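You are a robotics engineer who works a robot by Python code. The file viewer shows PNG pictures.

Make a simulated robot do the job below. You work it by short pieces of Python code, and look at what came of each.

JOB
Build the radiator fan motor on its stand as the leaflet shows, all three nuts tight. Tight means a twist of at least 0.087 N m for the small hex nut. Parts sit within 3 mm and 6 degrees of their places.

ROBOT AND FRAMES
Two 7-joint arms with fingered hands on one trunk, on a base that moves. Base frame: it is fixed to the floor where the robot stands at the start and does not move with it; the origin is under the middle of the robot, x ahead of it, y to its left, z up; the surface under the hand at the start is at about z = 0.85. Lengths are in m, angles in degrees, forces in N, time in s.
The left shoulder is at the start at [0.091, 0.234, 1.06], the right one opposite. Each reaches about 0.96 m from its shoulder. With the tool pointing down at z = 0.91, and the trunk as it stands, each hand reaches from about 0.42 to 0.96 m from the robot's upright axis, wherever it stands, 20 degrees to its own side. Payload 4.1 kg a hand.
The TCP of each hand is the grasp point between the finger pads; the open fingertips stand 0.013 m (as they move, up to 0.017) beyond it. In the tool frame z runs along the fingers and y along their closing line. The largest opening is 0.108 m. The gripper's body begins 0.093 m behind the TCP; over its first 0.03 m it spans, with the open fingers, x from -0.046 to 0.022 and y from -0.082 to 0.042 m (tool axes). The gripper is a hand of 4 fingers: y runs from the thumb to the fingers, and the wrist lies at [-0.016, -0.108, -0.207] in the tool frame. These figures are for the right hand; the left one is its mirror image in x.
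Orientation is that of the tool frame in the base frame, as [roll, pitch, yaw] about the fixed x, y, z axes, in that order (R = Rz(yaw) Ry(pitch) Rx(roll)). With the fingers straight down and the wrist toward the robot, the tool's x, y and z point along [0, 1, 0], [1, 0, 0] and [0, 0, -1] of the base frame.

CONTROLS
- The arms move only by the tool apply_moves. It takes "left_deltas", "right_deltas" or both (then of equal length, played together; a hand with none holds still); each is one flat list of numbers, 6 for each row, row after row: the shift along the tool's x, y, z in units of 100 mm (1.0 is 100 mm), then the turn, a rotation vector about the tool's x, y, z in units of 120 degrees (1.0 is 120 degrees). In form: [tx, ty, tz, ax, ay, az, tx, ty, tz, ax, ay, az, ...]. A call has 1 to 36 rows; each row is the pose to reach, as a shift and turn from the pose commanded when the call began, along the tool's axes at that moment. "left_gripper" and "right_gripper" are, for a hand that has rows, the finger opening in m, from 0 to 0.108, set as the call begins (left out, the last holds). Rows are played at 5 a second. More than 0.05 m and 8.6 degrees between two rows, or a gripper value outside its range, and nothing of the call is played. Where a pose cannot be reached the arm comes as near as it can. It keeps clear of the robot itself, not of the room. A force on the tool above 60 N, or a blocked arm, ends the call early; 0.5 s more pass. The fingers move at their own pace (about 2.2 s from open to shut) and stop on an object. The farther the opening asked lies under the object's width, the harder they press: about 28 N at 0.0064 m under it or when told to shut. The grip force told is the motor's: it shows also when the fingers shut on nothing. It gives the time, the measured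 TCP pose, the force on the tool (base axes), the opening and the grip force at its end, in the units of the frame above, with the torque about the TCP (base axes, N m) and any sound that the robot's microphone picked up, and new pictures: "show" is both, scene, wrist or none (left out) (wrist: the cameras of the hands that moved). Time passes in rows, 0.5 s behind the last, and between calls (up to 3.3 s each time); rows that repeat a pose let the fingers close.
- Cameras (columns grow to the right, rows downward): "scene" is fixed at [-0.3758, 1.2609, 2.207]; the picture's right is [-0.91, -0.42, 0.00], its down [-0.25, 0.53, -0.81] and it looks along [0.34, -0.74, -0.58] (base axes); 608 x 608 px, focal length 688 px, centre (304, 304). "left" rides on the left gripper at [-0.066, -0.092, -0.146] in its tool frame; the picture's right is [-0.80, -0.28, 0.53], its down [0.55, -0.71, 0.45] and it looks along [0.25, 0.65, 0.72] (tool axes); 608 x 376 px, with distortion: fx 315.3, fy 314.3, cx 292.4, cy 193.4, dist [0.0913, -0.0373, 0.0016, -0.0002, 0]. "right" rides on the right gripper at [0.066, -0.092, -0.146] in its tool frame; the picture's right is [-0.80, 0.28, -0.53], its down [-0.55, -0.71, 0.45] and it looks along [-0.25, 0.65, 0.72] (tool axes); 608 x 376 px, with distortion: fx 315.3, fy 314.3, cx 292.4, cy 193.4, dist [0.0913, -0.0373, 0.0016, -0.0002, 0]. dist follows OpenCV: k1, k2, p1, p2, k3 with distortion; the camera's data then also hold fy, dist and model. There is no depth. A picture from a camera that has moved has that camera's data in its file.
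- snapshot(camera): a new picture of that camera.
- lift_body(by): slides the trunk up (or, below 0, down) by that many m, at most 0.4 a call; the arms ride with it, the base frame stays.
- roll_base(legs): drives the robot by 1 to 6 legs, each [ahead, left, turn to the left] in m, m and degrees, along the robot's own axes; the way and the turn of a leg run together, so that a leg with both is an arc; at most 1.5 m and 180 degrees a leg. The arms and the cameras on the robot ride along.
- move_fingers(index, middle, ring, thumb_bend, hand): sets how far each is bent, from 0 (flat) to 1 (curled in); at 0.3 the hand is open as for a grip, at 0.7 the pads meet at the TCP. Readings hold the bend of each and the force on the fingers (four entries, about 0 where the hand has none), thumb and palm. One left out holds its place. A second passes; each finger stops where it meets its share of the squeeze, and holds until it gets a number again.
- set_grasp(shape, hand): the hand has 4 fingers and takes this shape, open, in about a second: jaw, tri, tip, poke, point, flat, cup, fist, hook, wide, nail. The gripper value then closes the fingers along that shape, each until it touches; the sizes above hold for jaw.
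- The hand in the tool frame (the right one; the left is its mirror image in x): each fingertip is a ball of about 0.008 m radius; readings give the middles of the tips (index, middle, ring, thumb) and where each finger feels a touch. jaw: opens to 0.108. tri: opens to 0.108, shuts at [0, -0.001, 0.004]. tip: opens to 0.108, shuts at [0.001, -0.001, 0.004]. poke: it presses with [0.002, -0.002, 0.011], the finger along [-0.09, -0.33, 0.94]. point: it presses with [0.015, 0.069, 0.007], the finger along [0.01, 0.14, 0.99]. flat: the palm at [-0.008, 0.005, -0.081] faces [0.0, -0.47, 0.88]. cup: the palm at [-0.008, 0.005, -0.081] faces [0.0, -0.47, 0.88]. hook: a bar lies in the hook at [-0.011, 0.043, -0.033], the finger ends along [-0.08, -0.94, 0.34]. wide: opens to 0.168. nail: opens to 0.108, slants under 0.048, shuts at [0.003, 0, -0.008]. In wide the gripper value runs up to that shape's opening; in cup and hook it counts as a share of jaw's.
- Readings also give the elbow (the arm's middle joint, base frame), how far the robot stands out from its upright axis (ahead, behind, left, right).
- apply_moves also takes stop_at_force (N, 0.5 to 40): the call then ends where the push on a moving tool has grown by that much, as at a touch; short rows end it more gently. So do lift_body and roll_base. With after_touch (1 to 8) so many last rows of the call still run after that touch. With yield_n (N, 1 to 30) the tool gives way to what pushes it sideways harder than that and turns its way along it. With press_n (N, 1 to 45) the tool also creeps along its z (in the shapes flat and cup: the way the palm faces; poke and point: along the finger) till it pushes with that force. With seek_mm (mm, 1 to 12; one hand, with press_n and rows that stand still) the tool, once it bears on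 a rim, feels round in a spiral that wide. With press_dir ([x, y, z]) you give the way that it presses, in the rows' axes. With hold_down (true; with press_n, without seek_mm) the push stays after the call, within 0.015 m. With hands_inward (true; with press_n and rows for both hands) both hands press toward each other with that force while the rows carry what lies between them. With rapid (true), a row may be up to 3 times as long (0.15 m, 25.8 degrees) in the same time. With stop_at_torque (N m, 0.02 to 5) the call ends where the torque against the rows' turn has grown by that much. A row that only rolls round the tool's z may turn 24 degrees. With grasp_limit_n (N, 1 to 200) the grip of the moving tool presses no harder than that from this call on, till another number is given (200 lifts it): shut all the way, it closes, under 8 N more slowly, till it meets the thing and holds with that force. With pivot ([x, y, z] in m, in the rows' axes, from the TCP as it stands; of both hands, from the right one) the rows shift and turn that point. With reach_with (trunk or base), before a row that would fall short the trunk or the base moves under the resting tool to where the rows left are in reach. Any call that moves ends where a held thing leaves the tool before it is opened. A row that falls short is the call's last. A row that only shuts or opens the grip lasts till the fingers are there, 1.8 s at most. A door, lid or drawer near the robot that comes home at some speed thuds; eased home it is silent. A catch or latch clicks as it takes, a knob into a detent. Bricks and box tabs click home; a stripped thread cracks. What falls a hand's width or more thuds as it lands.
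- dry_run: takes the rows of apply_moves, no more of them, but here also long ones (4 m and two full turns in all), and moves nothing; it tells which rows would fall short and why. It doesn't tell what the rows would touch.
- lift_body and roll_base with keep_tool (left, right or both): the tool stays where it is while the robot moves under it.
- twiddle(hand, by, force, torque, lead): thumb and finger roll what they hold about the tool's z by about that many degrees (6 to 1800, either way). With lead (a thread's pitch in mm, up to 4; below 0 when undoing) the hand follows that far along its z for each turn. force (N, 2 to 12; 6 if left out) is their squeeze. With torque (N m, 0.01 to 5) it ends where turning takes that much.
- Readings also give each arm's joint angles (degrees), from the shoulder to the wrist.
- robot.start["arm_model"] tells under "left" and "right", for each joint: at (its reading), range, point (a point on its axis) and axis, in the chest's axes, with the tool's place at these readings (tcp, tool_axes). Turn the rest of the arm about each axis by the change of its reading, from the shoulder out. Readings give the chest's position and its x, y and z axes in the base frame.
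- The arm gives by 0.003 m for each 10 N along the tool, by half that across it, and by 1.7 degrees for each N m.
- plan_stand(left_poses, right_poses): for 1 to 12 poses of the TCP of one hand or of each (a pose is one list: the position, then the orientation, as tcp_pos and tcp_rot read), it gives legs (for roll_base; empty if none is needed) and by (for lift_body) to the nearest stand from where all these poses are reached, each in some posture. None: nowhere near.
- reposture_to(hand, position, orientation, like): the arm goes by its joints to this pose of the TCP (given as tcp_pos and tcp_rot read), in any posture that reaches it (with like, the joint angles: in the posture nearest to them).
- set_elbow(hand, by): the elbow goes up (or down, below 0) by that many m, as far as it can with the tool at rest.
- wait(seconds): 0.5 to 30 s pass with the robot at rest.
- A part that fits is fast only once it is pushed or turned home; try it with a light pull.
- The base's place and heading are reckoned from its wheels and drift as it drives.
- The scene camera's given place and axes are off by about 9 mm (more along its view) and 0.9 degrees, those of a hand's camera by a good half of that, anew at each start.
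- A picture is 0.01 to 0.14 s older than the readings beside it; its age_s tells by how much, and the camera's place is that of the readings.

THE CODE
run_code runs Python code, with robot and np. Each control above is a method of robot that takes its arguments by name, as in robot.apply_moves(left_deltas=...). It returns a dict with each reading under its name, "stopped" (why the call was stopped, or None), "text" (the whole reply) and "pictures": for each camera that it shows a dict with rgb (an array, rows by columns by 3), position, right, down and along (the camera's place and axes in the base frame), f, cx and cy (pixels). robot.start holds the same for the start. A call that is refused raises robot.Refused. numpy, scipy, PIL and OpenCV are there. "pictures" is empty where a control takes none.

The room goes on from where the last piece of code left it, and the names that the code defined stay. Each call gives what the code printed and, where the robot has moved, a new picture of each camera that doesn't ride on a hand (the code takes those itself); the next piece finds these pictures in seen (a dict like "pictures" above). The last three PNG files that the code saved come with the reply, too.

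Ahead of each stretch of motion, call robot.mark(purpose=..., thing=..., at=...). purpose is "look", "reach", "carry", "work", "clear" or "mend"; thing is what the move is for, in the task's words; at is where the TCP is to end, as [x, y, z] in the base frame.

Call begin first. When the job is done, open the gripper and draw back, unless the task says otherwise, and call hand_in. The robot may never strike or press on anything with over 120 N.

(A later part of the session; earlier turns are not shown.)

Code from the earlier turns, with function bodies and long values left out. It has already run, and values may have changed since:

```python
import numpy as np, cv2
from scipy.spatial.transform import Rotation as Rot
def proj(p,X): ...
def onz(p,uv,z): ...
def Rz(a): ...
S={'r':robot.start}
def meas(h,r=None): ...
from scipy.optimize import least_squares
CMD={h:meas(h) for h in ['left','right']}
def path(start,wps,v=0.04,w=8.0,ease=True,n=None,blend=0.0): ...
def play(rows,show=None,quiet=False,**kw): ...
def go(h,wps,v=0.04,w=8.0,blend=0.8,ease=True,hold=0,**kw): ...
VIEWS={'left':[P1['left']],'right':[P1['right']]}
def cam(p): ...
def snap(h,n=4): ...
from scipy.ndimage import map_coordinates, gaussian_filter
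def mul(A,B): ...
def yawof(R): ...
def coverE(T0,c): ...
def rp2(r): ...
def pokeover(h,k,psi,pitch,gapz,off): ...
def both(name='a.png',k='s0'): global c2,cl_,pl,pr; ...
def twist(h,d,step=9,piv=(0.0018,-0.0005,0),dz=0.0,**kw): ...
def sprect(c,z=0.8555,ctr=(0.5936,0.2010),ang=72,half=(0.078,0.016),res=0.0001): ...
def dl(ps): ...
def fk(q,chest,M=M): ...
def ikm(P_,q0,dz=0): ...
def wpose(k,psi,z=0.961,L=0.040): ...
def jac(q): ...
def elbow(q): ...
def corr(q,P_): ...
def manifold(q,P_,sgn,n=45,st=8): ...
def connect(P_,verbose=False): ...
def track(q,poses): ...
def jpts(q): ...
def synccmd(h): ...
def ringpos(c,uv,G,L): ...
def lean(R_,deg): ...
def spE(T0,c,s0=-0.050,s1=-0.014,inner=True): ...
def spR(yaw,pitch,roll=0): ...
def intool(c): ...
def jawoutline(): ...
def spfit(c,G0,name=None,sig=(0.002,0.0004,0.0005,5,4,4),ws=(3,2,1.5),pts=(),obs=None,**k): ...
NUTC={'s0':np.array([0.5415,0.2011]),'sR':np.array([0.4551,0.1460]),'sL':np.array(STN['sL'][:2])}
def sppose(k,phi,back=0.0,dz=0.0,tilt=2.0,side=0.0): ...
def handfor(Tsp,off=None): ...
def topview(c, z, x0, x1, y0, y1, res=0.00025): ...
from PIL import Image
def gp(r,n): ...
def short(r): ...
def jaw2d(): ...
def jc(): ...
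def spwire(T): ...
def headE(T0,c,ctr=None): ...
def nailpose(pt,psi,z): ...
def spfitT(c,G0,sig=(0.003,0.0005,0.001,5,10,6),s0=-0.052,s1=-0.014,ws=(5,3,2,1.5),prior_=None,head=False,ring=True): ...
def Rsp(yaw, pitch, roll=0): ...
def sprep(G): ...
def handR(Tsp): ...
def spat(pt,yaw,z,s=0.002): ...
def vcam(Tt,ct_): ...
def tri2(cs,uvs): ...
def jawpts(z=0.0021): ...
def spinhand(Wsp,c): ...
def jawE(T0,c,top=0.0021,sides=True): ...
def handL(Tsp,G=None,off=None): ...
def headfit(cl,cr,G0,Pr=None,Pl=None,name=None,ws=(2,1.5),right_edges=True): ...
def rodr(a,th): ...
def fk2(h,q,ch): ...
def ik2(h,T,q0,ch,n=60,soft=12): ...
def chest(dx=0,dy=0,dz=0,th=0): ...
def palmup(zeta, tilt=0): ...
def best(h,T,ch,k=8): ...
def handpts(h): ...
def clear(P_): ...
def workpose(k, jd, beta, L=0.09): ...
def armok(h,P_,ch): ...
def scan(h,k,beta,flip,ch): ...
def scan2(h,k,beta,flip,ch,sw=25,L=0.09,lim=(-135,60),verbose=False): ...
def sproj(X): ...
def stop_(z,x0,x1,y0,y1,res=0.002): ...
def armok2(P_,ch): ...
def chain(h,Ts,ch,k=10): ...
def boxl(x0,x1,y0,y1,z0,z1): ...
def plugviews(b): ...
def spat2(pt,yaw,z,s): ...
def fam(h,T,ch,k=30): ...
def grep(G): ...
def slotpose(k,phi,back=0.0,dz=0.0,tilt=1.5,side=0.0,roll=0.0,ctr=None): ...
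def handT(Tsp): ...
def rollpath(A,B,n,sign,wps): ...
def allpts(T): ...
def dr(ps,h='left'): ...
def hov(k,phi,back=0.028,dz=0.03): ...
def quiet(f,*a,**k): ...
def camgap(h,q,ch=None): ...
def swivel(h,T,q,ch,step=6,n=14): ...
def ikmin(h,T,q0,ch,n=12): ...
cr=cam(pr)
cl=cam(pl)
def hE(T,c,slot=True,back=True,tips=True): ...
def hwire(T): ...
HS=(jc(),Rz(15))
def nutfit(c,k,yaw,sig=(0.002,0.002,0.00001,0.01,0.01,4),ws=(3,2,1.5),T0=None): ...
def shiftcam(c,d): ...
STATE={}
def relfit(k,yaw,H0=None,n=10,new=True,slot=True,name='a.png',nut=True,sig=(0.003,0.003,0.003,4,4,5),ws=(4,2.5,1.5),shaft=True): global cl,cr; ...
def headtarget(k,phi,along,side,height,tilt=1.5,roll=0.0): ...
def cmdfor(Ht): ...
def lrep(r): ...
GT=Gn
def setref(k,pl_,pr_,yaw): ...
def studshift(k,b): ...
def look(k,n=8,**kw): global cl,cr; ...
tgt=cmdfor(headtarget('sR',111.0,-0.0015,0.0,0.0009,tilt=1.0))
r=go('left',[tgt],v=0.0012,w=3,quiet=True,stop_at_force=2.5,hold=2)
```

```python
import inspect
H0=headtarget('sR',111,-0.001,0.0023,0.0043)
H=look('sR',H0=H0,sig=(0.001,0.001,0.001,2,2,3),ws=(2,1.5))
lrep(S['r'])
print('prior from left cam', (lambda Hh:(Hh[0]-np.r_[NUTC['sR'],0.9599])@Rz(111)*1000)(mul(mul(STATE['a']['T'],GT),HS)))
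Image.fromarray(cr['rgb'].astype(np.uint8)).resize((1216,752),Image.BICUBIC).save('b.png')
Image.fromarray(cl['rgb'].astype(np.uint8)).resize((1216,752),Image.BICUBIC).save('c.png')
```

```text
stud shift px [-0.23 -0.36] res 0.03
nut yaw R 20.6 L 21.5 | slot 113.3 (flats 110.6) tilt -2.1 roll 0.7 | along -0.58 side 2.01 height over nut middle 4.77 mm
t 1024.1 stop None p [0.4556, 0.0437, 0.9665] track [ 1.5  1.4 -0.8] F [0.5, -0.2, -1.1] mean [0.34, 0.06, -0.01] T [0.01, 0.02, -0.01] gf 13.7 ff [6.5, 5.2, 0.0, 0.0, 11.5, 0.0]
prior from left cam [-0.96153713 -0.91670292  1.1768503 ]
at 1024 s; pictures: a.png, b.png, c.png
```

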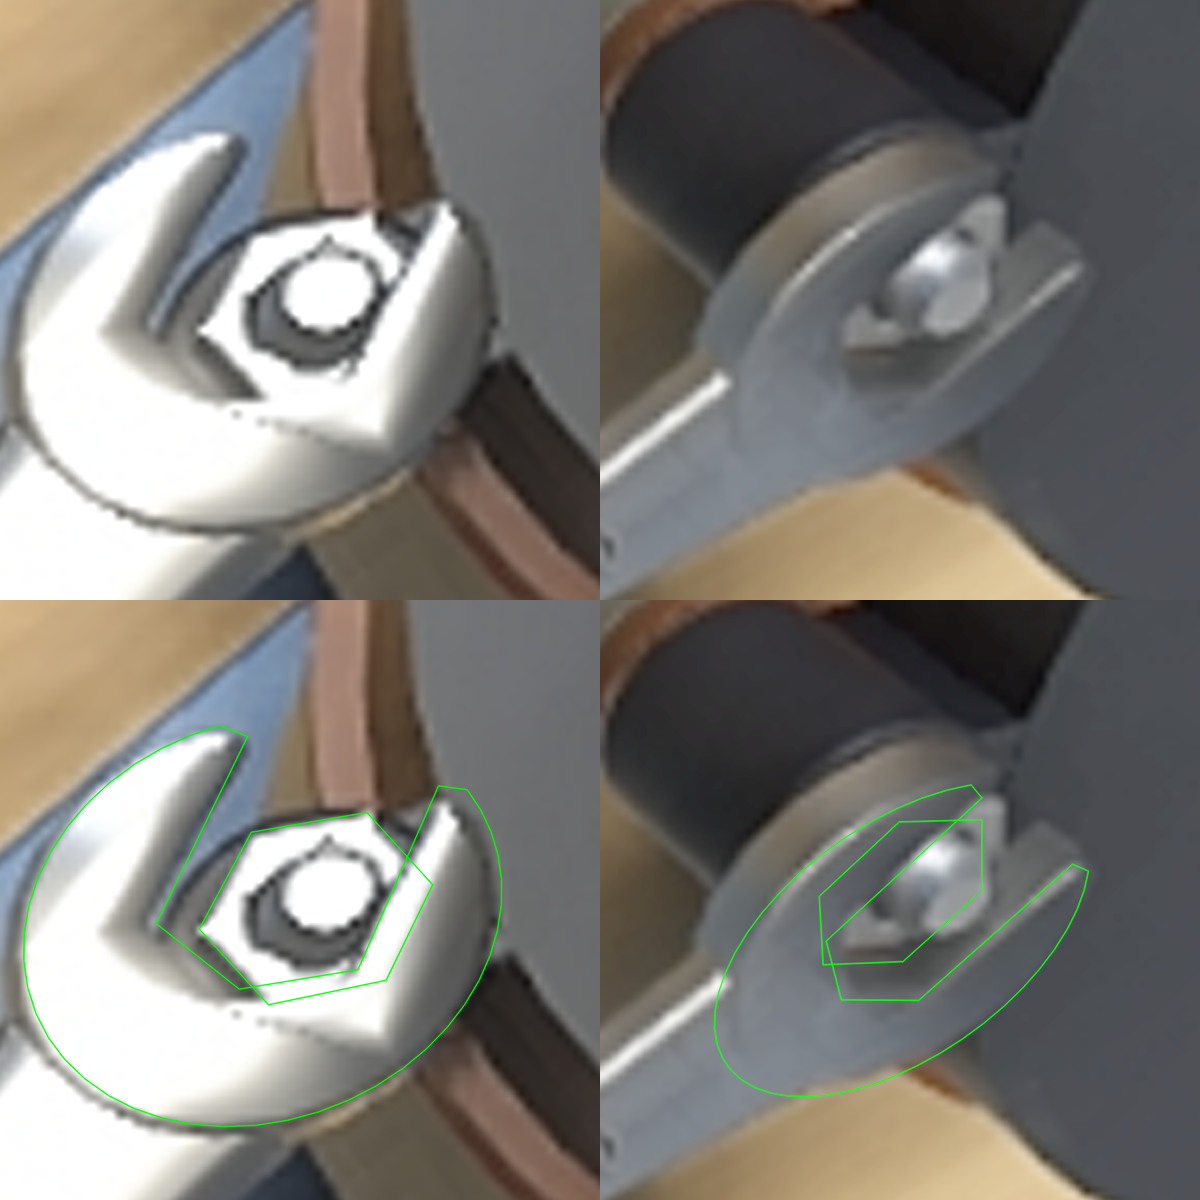

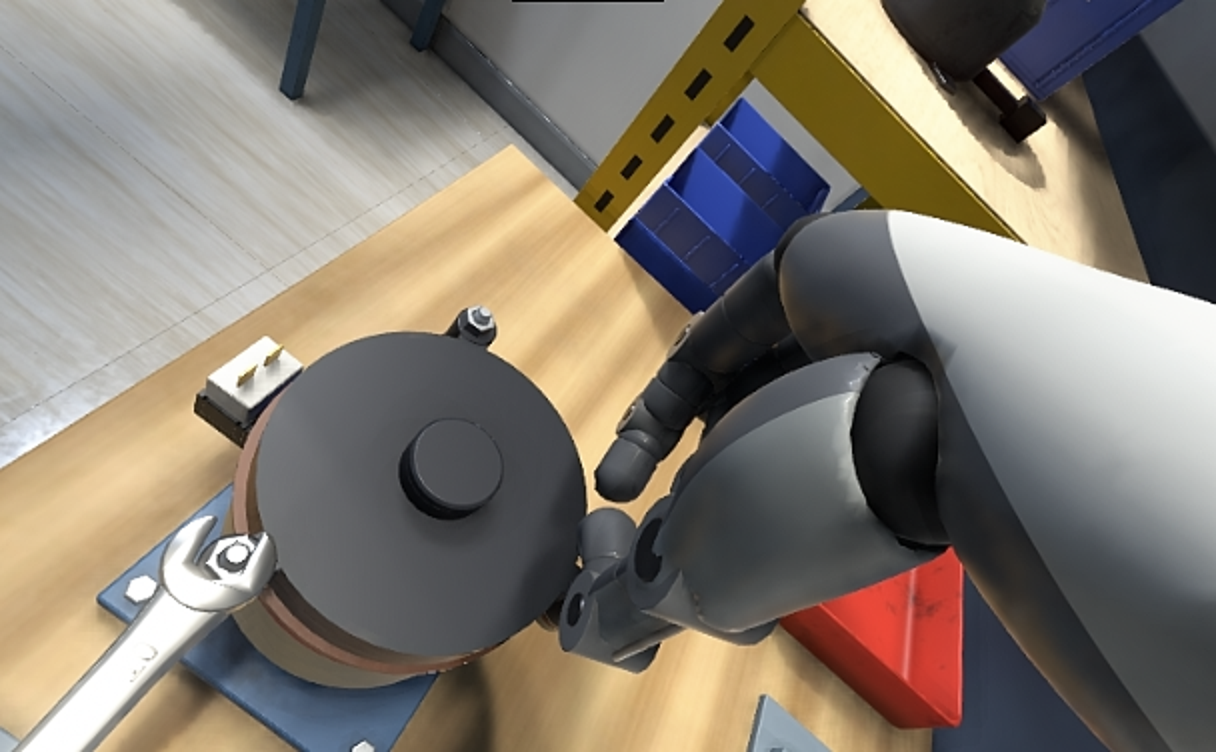

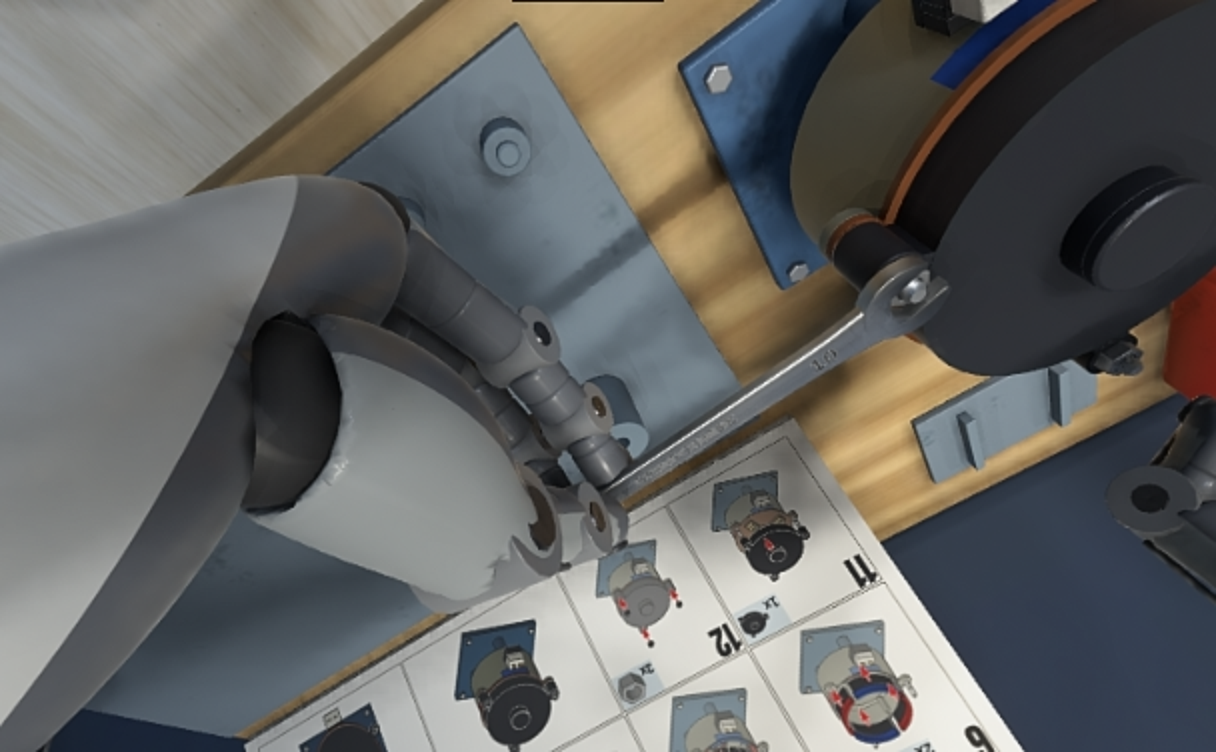

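```python
Ht=headtarget('sR',111,-0.0011,0.0,0.00477,tilt=-2.1,roll=0.7)
C=cmdfor(Ht); print(C[0]-CMD['left'][0])
robot.mark(purpose='work',thing='spanner on hex nut',at=[float(x) for x in C[0]])
ps=path(CMD['left'],[C],0.003,1.5); ps+=[ps[-1]]*2; print(len(ps),dr(ps))
r=play({'left':ps},quiet=True); lrep(r)
H=look('sR',H0=Ht,sig=(0.0015,0.0015,0.003,2,2,3),ws=(3,2,1.5))
print('prior from left cam', (lambda Hh:(Hh[0]-np.r_[NUTC['sR'],0.9599])@Rz(111)*1000)(mul(mul(STATE['a']['T'],GT),HS)))
```

```text
[-1.99231790e-03  2.78738161e-04  5.74734959e-05]
5 every row is in reach
t 1025.6 stop None p [0.4533, 0.043, 0.9667] track [ 1.2  0.4 -0.6] F [-0.5, -0.7, -1.0] mean [-0.48, 0.2, -0.24] T [0.03, -0.03, 0.0] gf 14.2 ff [6.7, 5.1, 0.0, 0.1, 11.5, 0.1]
stud shift px [-0.2  -0.39] res 0.02
nut yaw R 20.6 L 21.5 | slot 109.4 (flats 110.6) tilt -0.4 roll 1.2 | along -1.42 side 0.90 height over nut middle 4.60 mm
prior from left cam [-3.43440671 -2.91679632  0.81706105]
at 1026 s; pictures: scene, a.png
```

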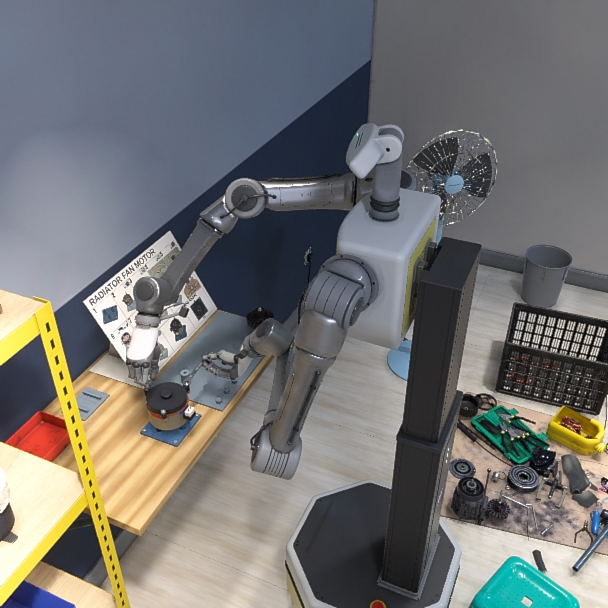

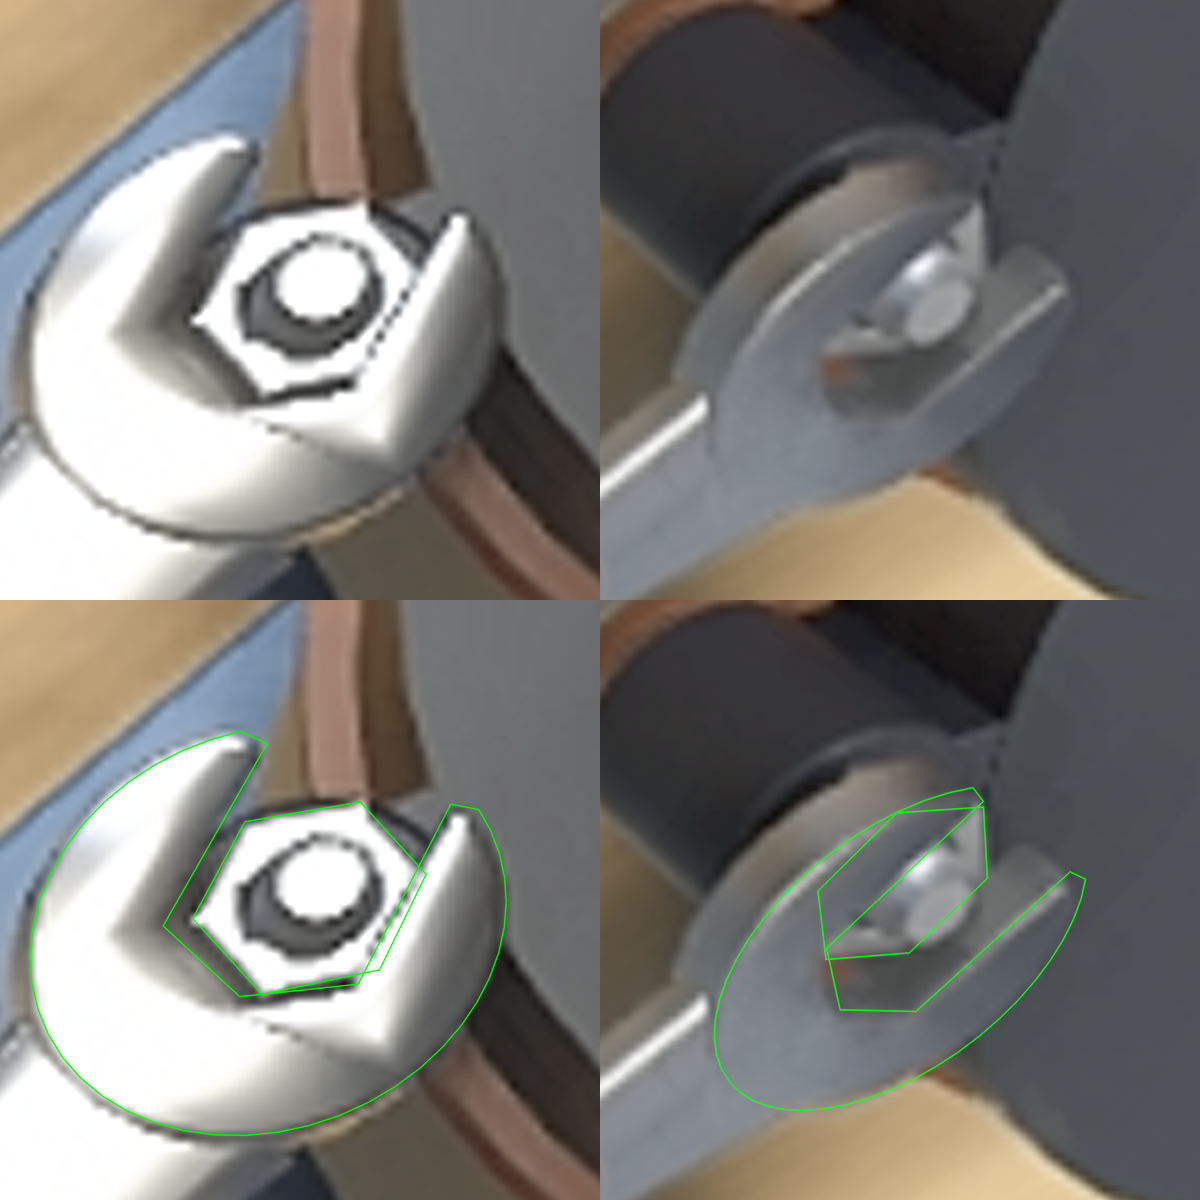

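```python
Ht=headtarget('sR',110.3,-0.0013,0.0001,0.0041,tilt=-0.4,roll=1.2)
C=cmdfor(Ht); print(C[0]-CMD['left'][0])
ps=path(CMD['left'],[C],0.003,1.5); ps+=[ps[-1]]*3; print(len(ps),dr(ps))
r=play({'left':ps},quiet=True); lrep(r)
H=look('sR',H0=Ht,sig=(0.0015,0.0015,0.003,2,2,3),ws=(3,2,1.5))
print('prior from left cam', (lambda Hh:(Hh[0]-np.r_[NUTC['sR'],0.9599])@Rz(111)*1000)(mul(mul(STATE['a']['T'],GT),HS)))
```

```text
[ 0.00232594  0.00036665 -0.00042146]
5 every row is in reach
t 1027.1 stop None p [0.4554, 0.0421, 0.9665] track [ 1.  -0.8 -0.4] F [-0.3, -0.2, -0.9] mean [-0.22, 0.16, -0.24] T [0.01, 0.02, 0.02] gf 14.3 ff [5.7, 5.2, 0.0, 0.0, 10.8, 0.1]
stud shift px [-0.21 -0.29] res 0.02
nut yaw R 20.6 L 21.5 | slot 107.1 (flats 110.6) tilt 1.9 roll 0.8 | along -1.76 side -0.14 height over nut middle 3.75 mm
prior from left cam [-3.73785332 -2.61791681  0.29761347]
at 1027 s; pictures: scene, a.png
```

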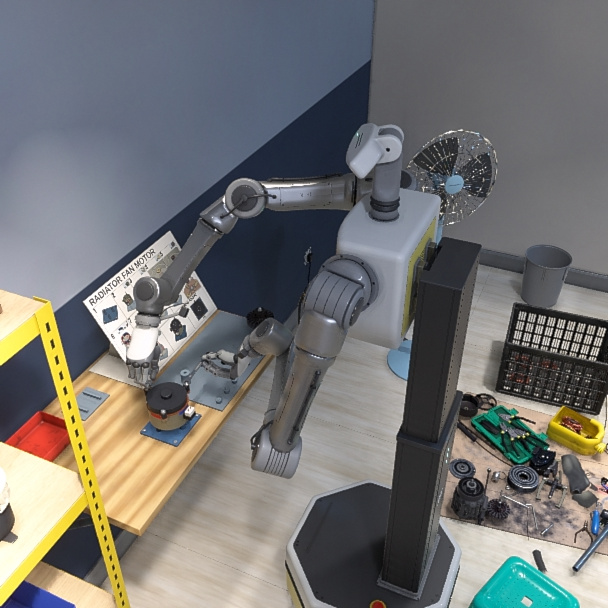

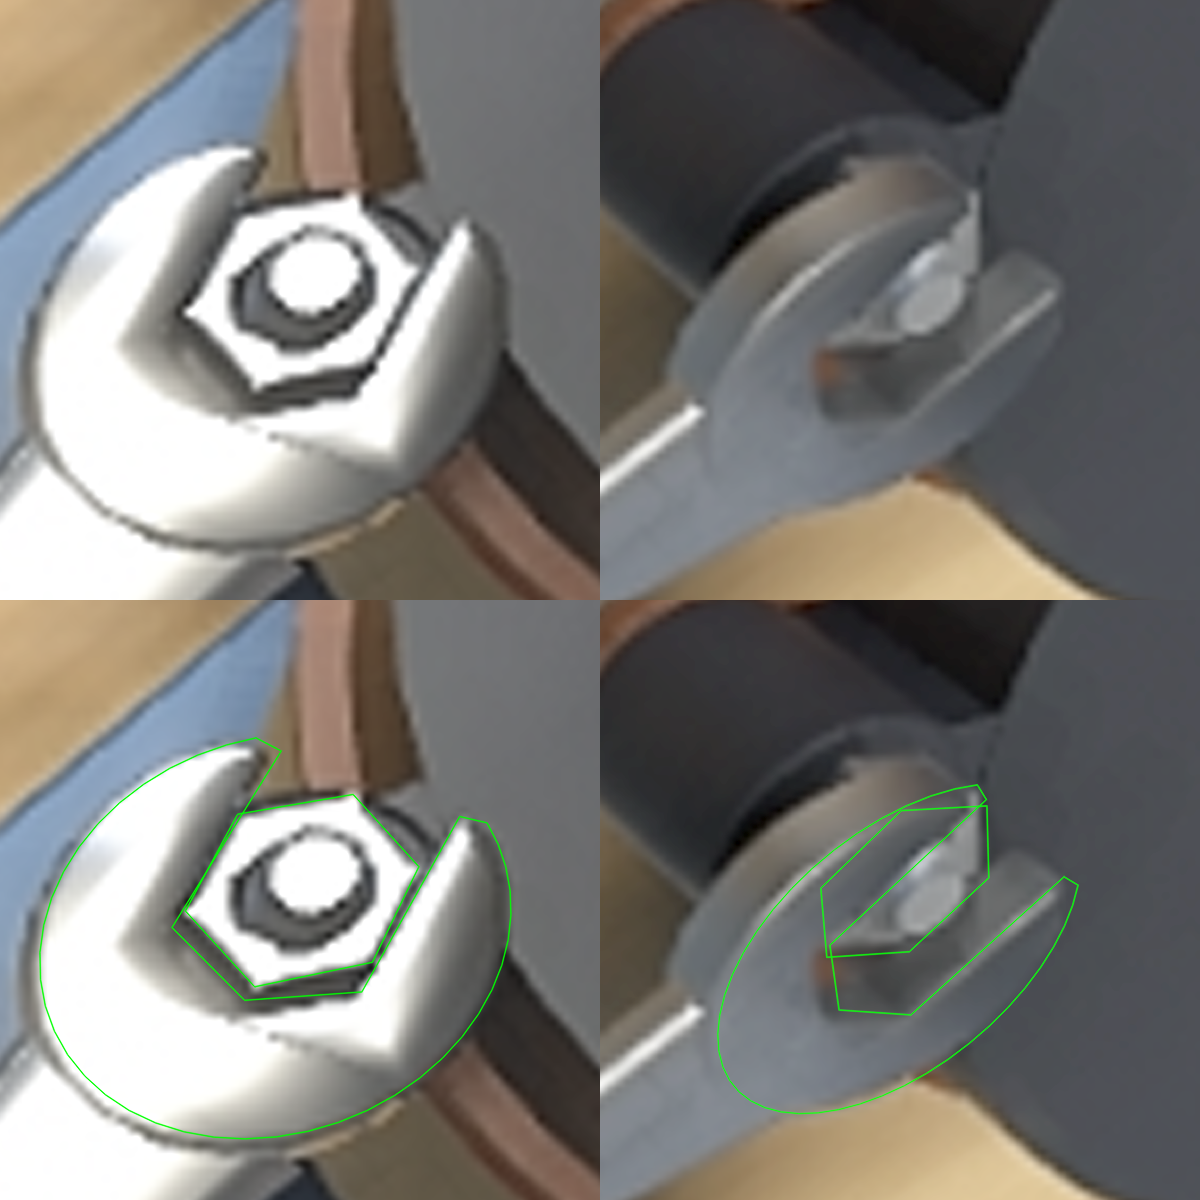

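```python
C=(CMD['left'][0]+np.array([0,0.0005,-0.003]),CMD['left'][1])
ps=path(CMD['left'],[C],0.001,1.5); ps+=[ps[-1]]*3; print(len(ps),dr(ps))
r=play({'left':ps},quiet=True); lrep(r)
Ht=(STATE['H'][0]+[0,0,-0.002],STATE['H'][1])
H=look('sR',H0=Ht,sig=(0.0015,0.0015,0.003,2,2,3),ws=(3,2,1.5))
print('prior from left cam', (lambda Hh:(Hh[0]-np.r_[NUTC['sR'],0.9599])@Rz(111)*1000)(mul(mul(STATE['a']['T'],GT),HS)))
```

```text
8 every row is in reach
t 1029.2 stop None p [0.454, 0.0441, 0.9616] track [-0.4  0.7 -2.3] F [-0.4, -0.4, 0.0] mean [0.21, -0.82, -0.22] T [-0.01, 0.01, 0.02] gf 14.2 ff [5.4, 5.4, 0.0, 0.1, 10.8, 0.0]
stud shift px [-0.08 -0.41] res 0.02
nut yaw R 20.6 L 21.5 | slot 109.9 (flats 110.6) tilt -1.4 roll 0.5 | along -1.04 side -0.25 height over nut middle 2.07 mm
prior from left cam [-2.11727687 -3.30828095 -3.68132102]
at 1029 s; pictures: scene, a.png
```

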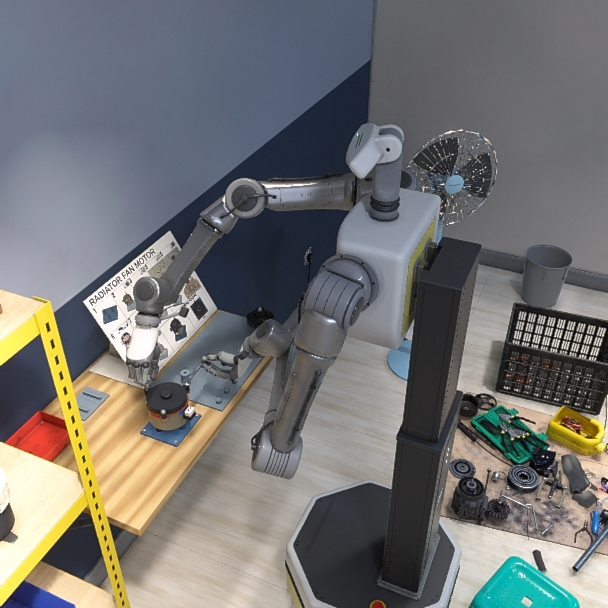

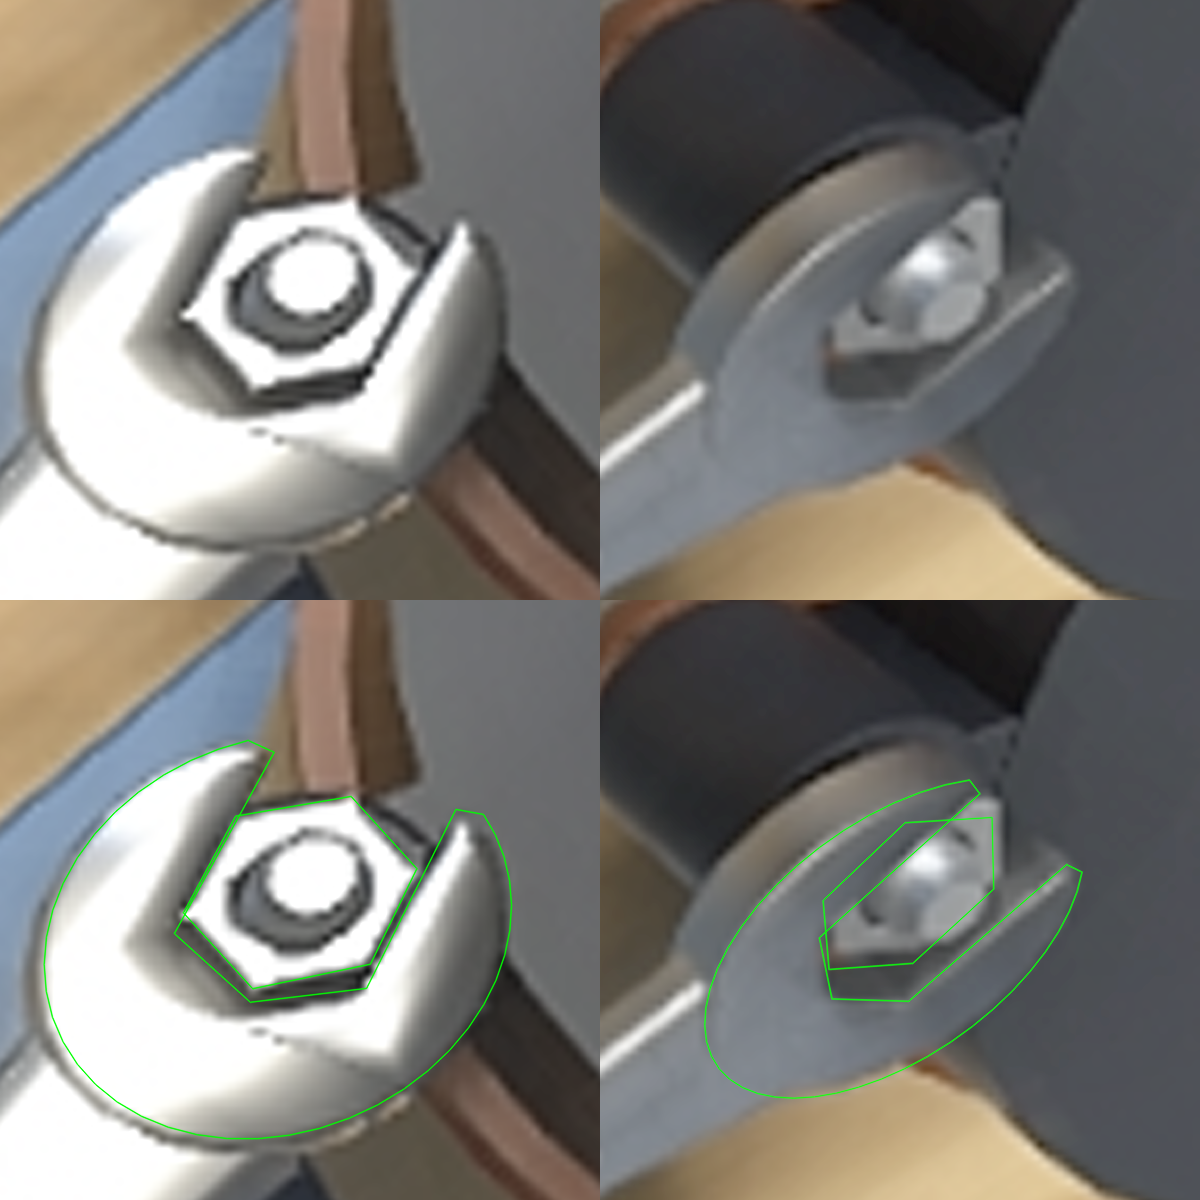

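```python
def arc(k,deg,step=1.5,dz=0.0,base=None):
    p0,R0=base or CMD['left']; c=np.r_[NUTC[k],0]; n=int(np.ceil(abs(deg)/step)); out=[]
    for i in range(1,n+1):
        Q=Rz(-deg*i/n); out.append((c+Q@(p0-c)+[0,0,dz*i/n],Q@R0))
    return out
def tq(k,r,show=True):
    F=np.array(r.get('left_mean force') or r['left_force'])-np.array([0.1,-0.1,-0.43]); rr=np.array(r['left_tcp_pos'])-np.r_[NUTC[k],0.96]; T=np.array(r['left_wrist_torque'])
    u=rr[:2]/np.linalg.norm(rr[:2]); m=np.cross(rr,F)[2]
    if show: print('  twist: rxF %.3f + Tz %.3f = %.3f | radial F %.2f Fz %.2f'%(m,T[2],m+T[2],F[:2]@u,F[2]))
    return m+T[2]
print([k for k in S['r'] if k.startswith('left')])
ps=arc('sR',5,1.25); ps+=[ps[-1]]*5
robot.mark(purpose='work',thing='tighten hex nut with spanner',at=[float(x) for x in ps[-1][0]]); print(dr(ps))
r=play({'left':ps},quiet=True); lrep(r); tq('sR',r)
Ht=(STATE['H'][0],Rz(-4)@STATE['H'][1])
H=look('sR',H0=Ht,sig=(0.0015,0.0015,0.003,2,2,3),ws=(3,2,1.5))
```

```text
['left_tcp_pos', 'left_tcp_rot', 'left_force', 'left_mean force', 'left_wrist_torque', 'left_opening', 'left_gripper_force', 'left_shape', 'left_bend', 'left_finger forces', 'left_fingertips', 'left_touch', 'left_joint angles', 'left_elbow', "left joints allow a turn about the tool's z of"]
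every row is in reach
t 1031.5 stop None p [0.4452, 0.0437, 0.9632] track [-0.3 -0.2 -0.7] F [0.4, 0.1, -0.3] mean [0.26, -0.06, -0.35] T [-0.02, 0.02, -0.04] gf 14.1 ff [5.8, 5.4, 0.0, 0.1, 11.0, 0.1]
  twist: rxF 0.016 + Tz -0.040 = -0.024 | radial F -0.06 Fz 0.08
stud shift px [-0.27 -0.29] res 0.02
Traceback (most recent call last):
  File "code564", line 12, in relfit
    for it in range(2): H=fitpose([(a,hE(H,a,slot)+(shE(H,a) if shaft else [])),(b,hE(H,b,slot))],H,sig=sig,ws=ws if it==0 else (1.5,),minstr=4,verbose=False)
                                                    ~~~^^^^^
  File "code564", line 10, in shE
    E=spE(mul(H,inv(HS)),c,-0.01,0.03)[-2:]; Ti=inv(HS)
      ~~~^^^^^^^^^^^^^^^^^^^^^^^^^^^^^
  File "code488", line 3, in spE
    if inner: E+=[arc((SP['sr'],0,SP['hr']),0.0057,0,359,10)]
                  ~~~^^^^^^^^^^^^^^^^^^^^^^^^^^^^^^^^^^^^^^^
  File "code575", line 3, in arc
    p0,R0=base or CMD['left']; c=np.r_[NUTC[k],0]; n=int(np.ceil(abs(deg)/step)); out=[]
    ^^^^^
TypeError: cannot unpack non-iterable int object
at 1032 s; pictures: scene
```

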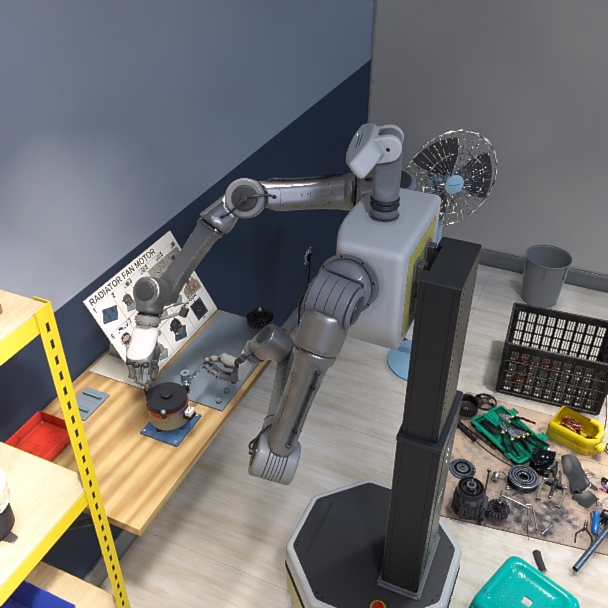

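```python
import linecache,re
turnarc=arc
src=None
for fn,ent in list(linecache.cache.items()):
    if fn.startswith('code') and len(ent)>2:
        t=''.join(ent[2])
        if 'def arc(' in t and 'def arc(k,deg' not in t:
            import ast
            for nd in ast.parse(t).body:
                if isinstance(nd,ast.FunctionDef) and nd.name=='arc': src=ast.get_source_segment(t,nd); print(fn,src)
exec(src,globals())
Ht=(STATE['H'][0],Rz(-4)@STATE['H'][1])
H=look('sR',H0=Ht,sig=(0.0015,0.0015,0.003,2,2,3),ws=(3,2,1.5))
```

```text
code25 def arc(c,r,a0,a1,step=3,pol=0,chan=None):
    a=np.arange(a0,a1+1e-6,step); P_=circpts(c,r,a)
    return dict(P=P_,T=circpts(c,r,a+0.5)-P_,O=circpts(c,r*1.02,a)-P_,pol=pol,chan=chan)
stud shift px [-0.27 -0.29] res 0.02
nut yaw R 20.6 L 21.5 | slot 105.2 (flats 110.6) tilt -1.1 roll 0.1 | along -0.74 side -0.09 height over nut middle 1.67 mm
at 1032 s; pictures: a.png
```

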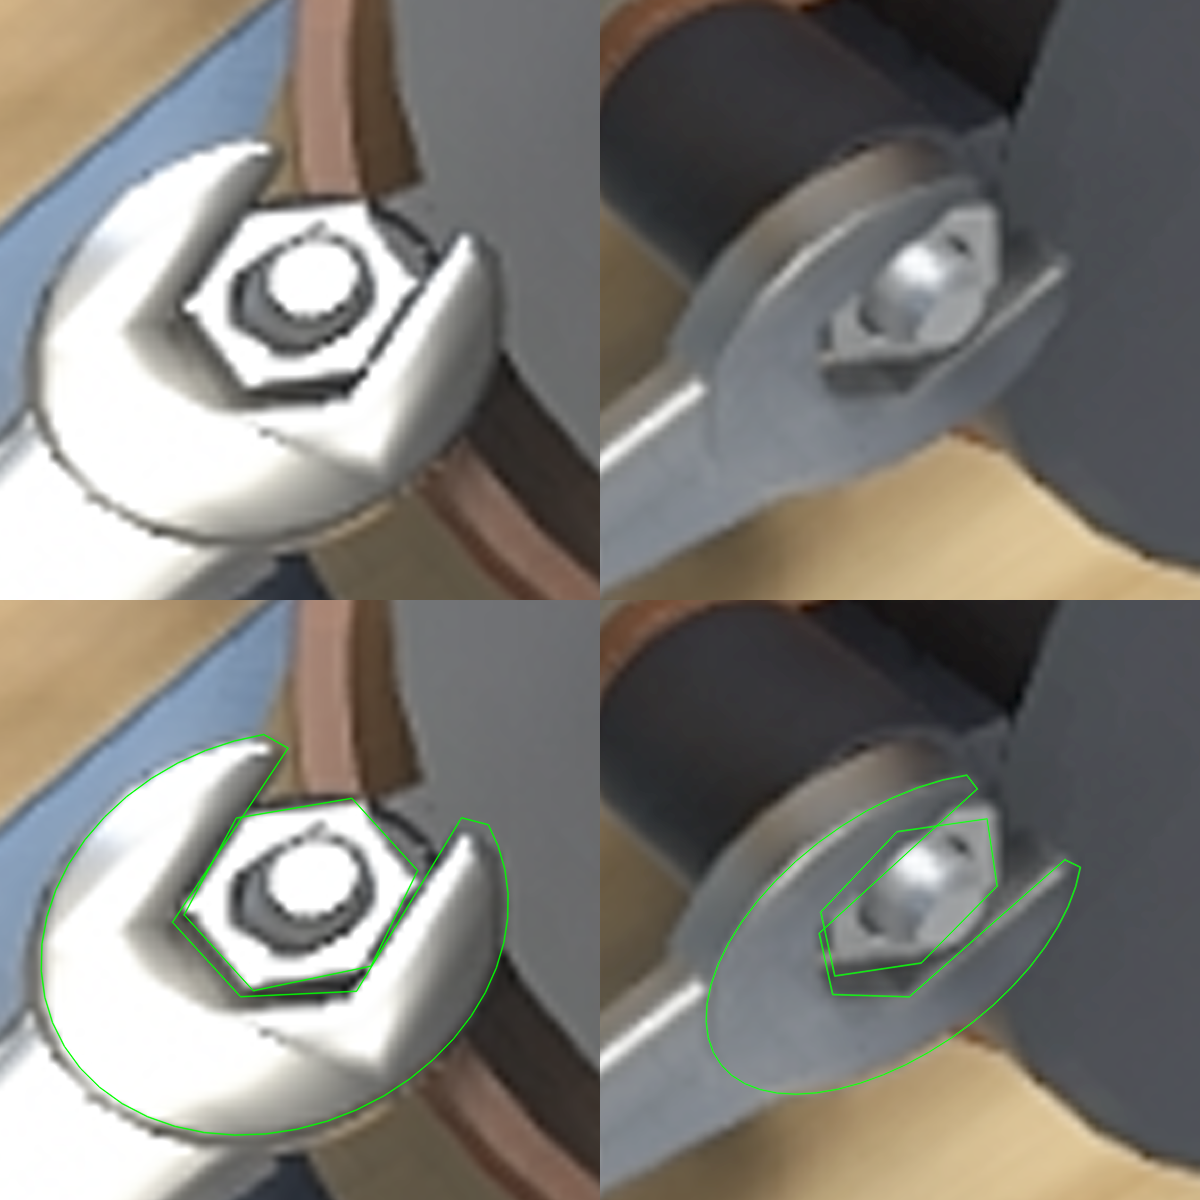

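```python
def chk(k,dyaw=0,**kw):
    Ht=(STATE['H'][0],Rz(dyaw)@STATE['H'][1]); STATE['yaw',k]+=dyaw
    return look(k,H0=Ht,sig=(0.0015,0.0015,0.003,2,2,3),ws=(3,2,1.5),**kw)
STATE['yaw','sR']=15.6
def turn(k,deg,step=0.75,f=1.5,hold=4,dz=0.0):
    y0=yawof(meas('left',S['r'])[1]); R0=meas('left',S['r'])[1]
    ps=turnarc(k,deg,step,dz); ps+=[ps[-1]]*hold; t=dr(ps)
    if not t.startswith('every'): print(t); raise RuntimeError
    robot.mark(purpose='work',thing='tighten hex nut with spanner',at=[float(x) for x in ps[-1][0]])
    r=play({'left':ps},quiet=True,stop_at_force=f)
    if r['stopped']: synccmd('left')
    lrep(r); d=Rot.from_matrix(meas('left',r)[1]@R0.T).as_rotvec(degrees=True)[2]; print('  turned %.1f'%d,'j',np.round(r['left_joint angles'])); tq(k,r); return d
d=turn('sR',15)
H=chk('sR',d)
```

```text
t 1036.8 stop None p [0.4193, 0.0495, 0.9641] track [-0.1 -0.4  0.2] F [-0.5, -1.3, -0.2] mean [-0.14, -0.14, -0.49] T [0.0, 0.0, 0.03] gf 13.7 ff [6.6, 4.9, 0.1, 0.2, 11.2, 0.1]
  turned -14.7 j [   7.   41.  -69.  130.  -23.  -70. -116.]
  twist: rxF -0.022 + Tz 0.030 = 0.008 | radial F 0.12 Fz -0.06
stud shift px [-0.12 -0.38] res 0.02
nut yaw R 0.9 L 21.5 | slot 91.5 (flats 90.9) tilt -0.3 roll 0.3 | along -1.92 side 0.01 height over nut middle 1.25 mm
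at 1037 s; pictures: scene, a.png
```

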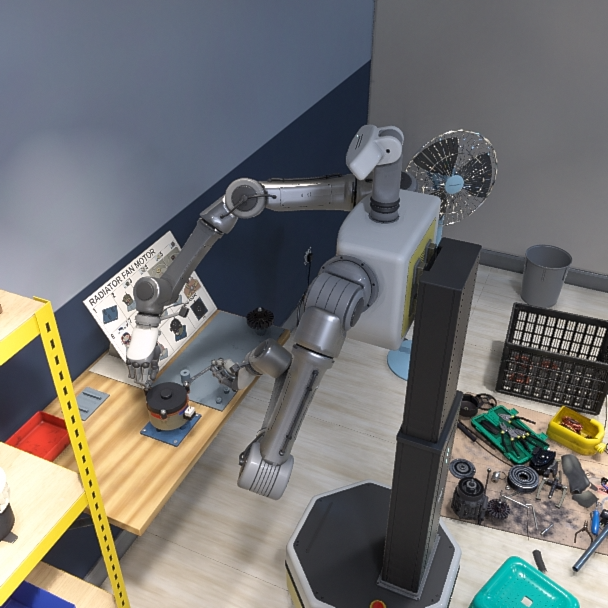

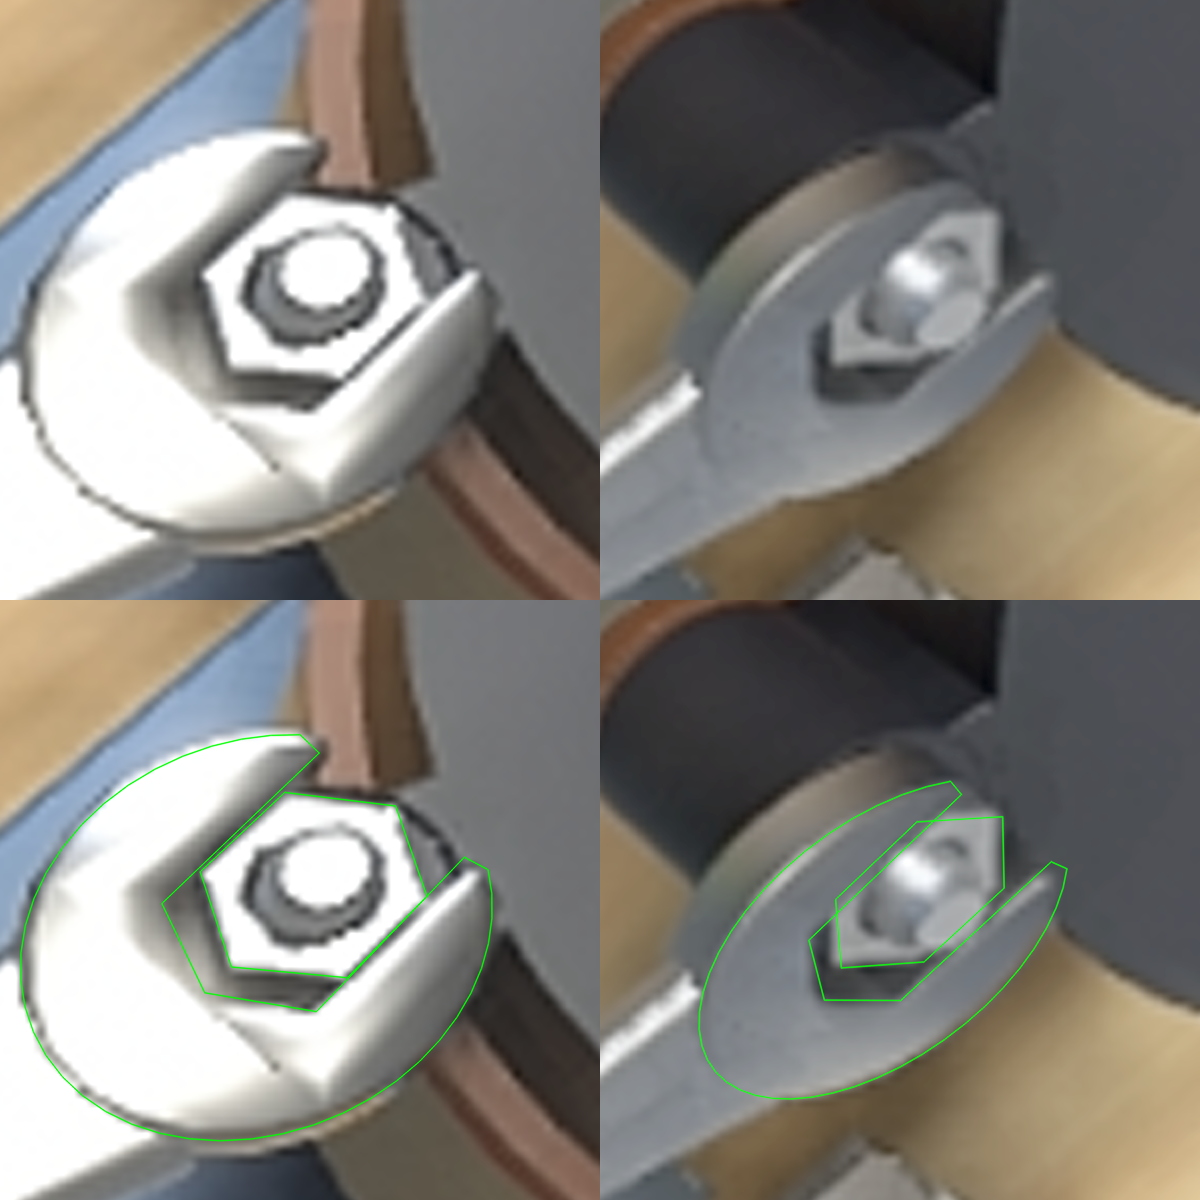

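```python
print('elbow',S['r']['left_elbow'])
ps=turnarc('sR',40,2); print(dr(ps))
```

```text
elbow [0.0891, 0.3959, 1.0611]
every row is in reach
at 1037 s; pictures: scene
```

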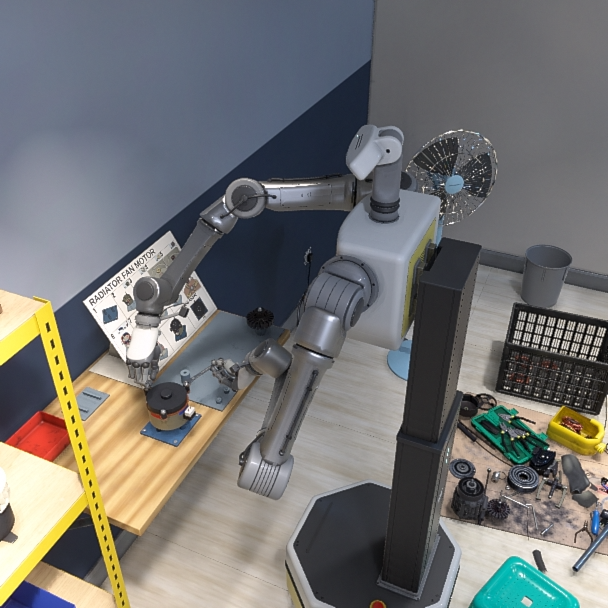

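```python
d=turn('sR',20,step=0.8)
H=chk('sR',d)
```

```text
t 1043.1 stop None p [0.3887, 0.0687, 0.9626] track [ 0.1  0.8 -1.3] F [0.9, 0.5, 0.0] mean [0.34, 0.26, -0.44] T [0.0, 0.01, -0.03] gf 14.4 ff [6.2, 5.6, 0.0, 0.0, 11.6, 0.0]
  turned -20.1 j [   8.   58.  -72.  134.  -17.  -48. -122.]
  twist: rxF -0.005 + Tz -0.030 = -0.035 | radial F -0.43 Fz -0.01
stud shift px [-0.61 -0.25] res 0.05
nut yaw R -19.2 L 21.5 | slot 71.9 (flats 70.8) tilt -0.7 roll 7.5 | along -0.81 side -0.18 height over nut middle 1.61 mm
at 1043 s; pictures: scene, a.png
```

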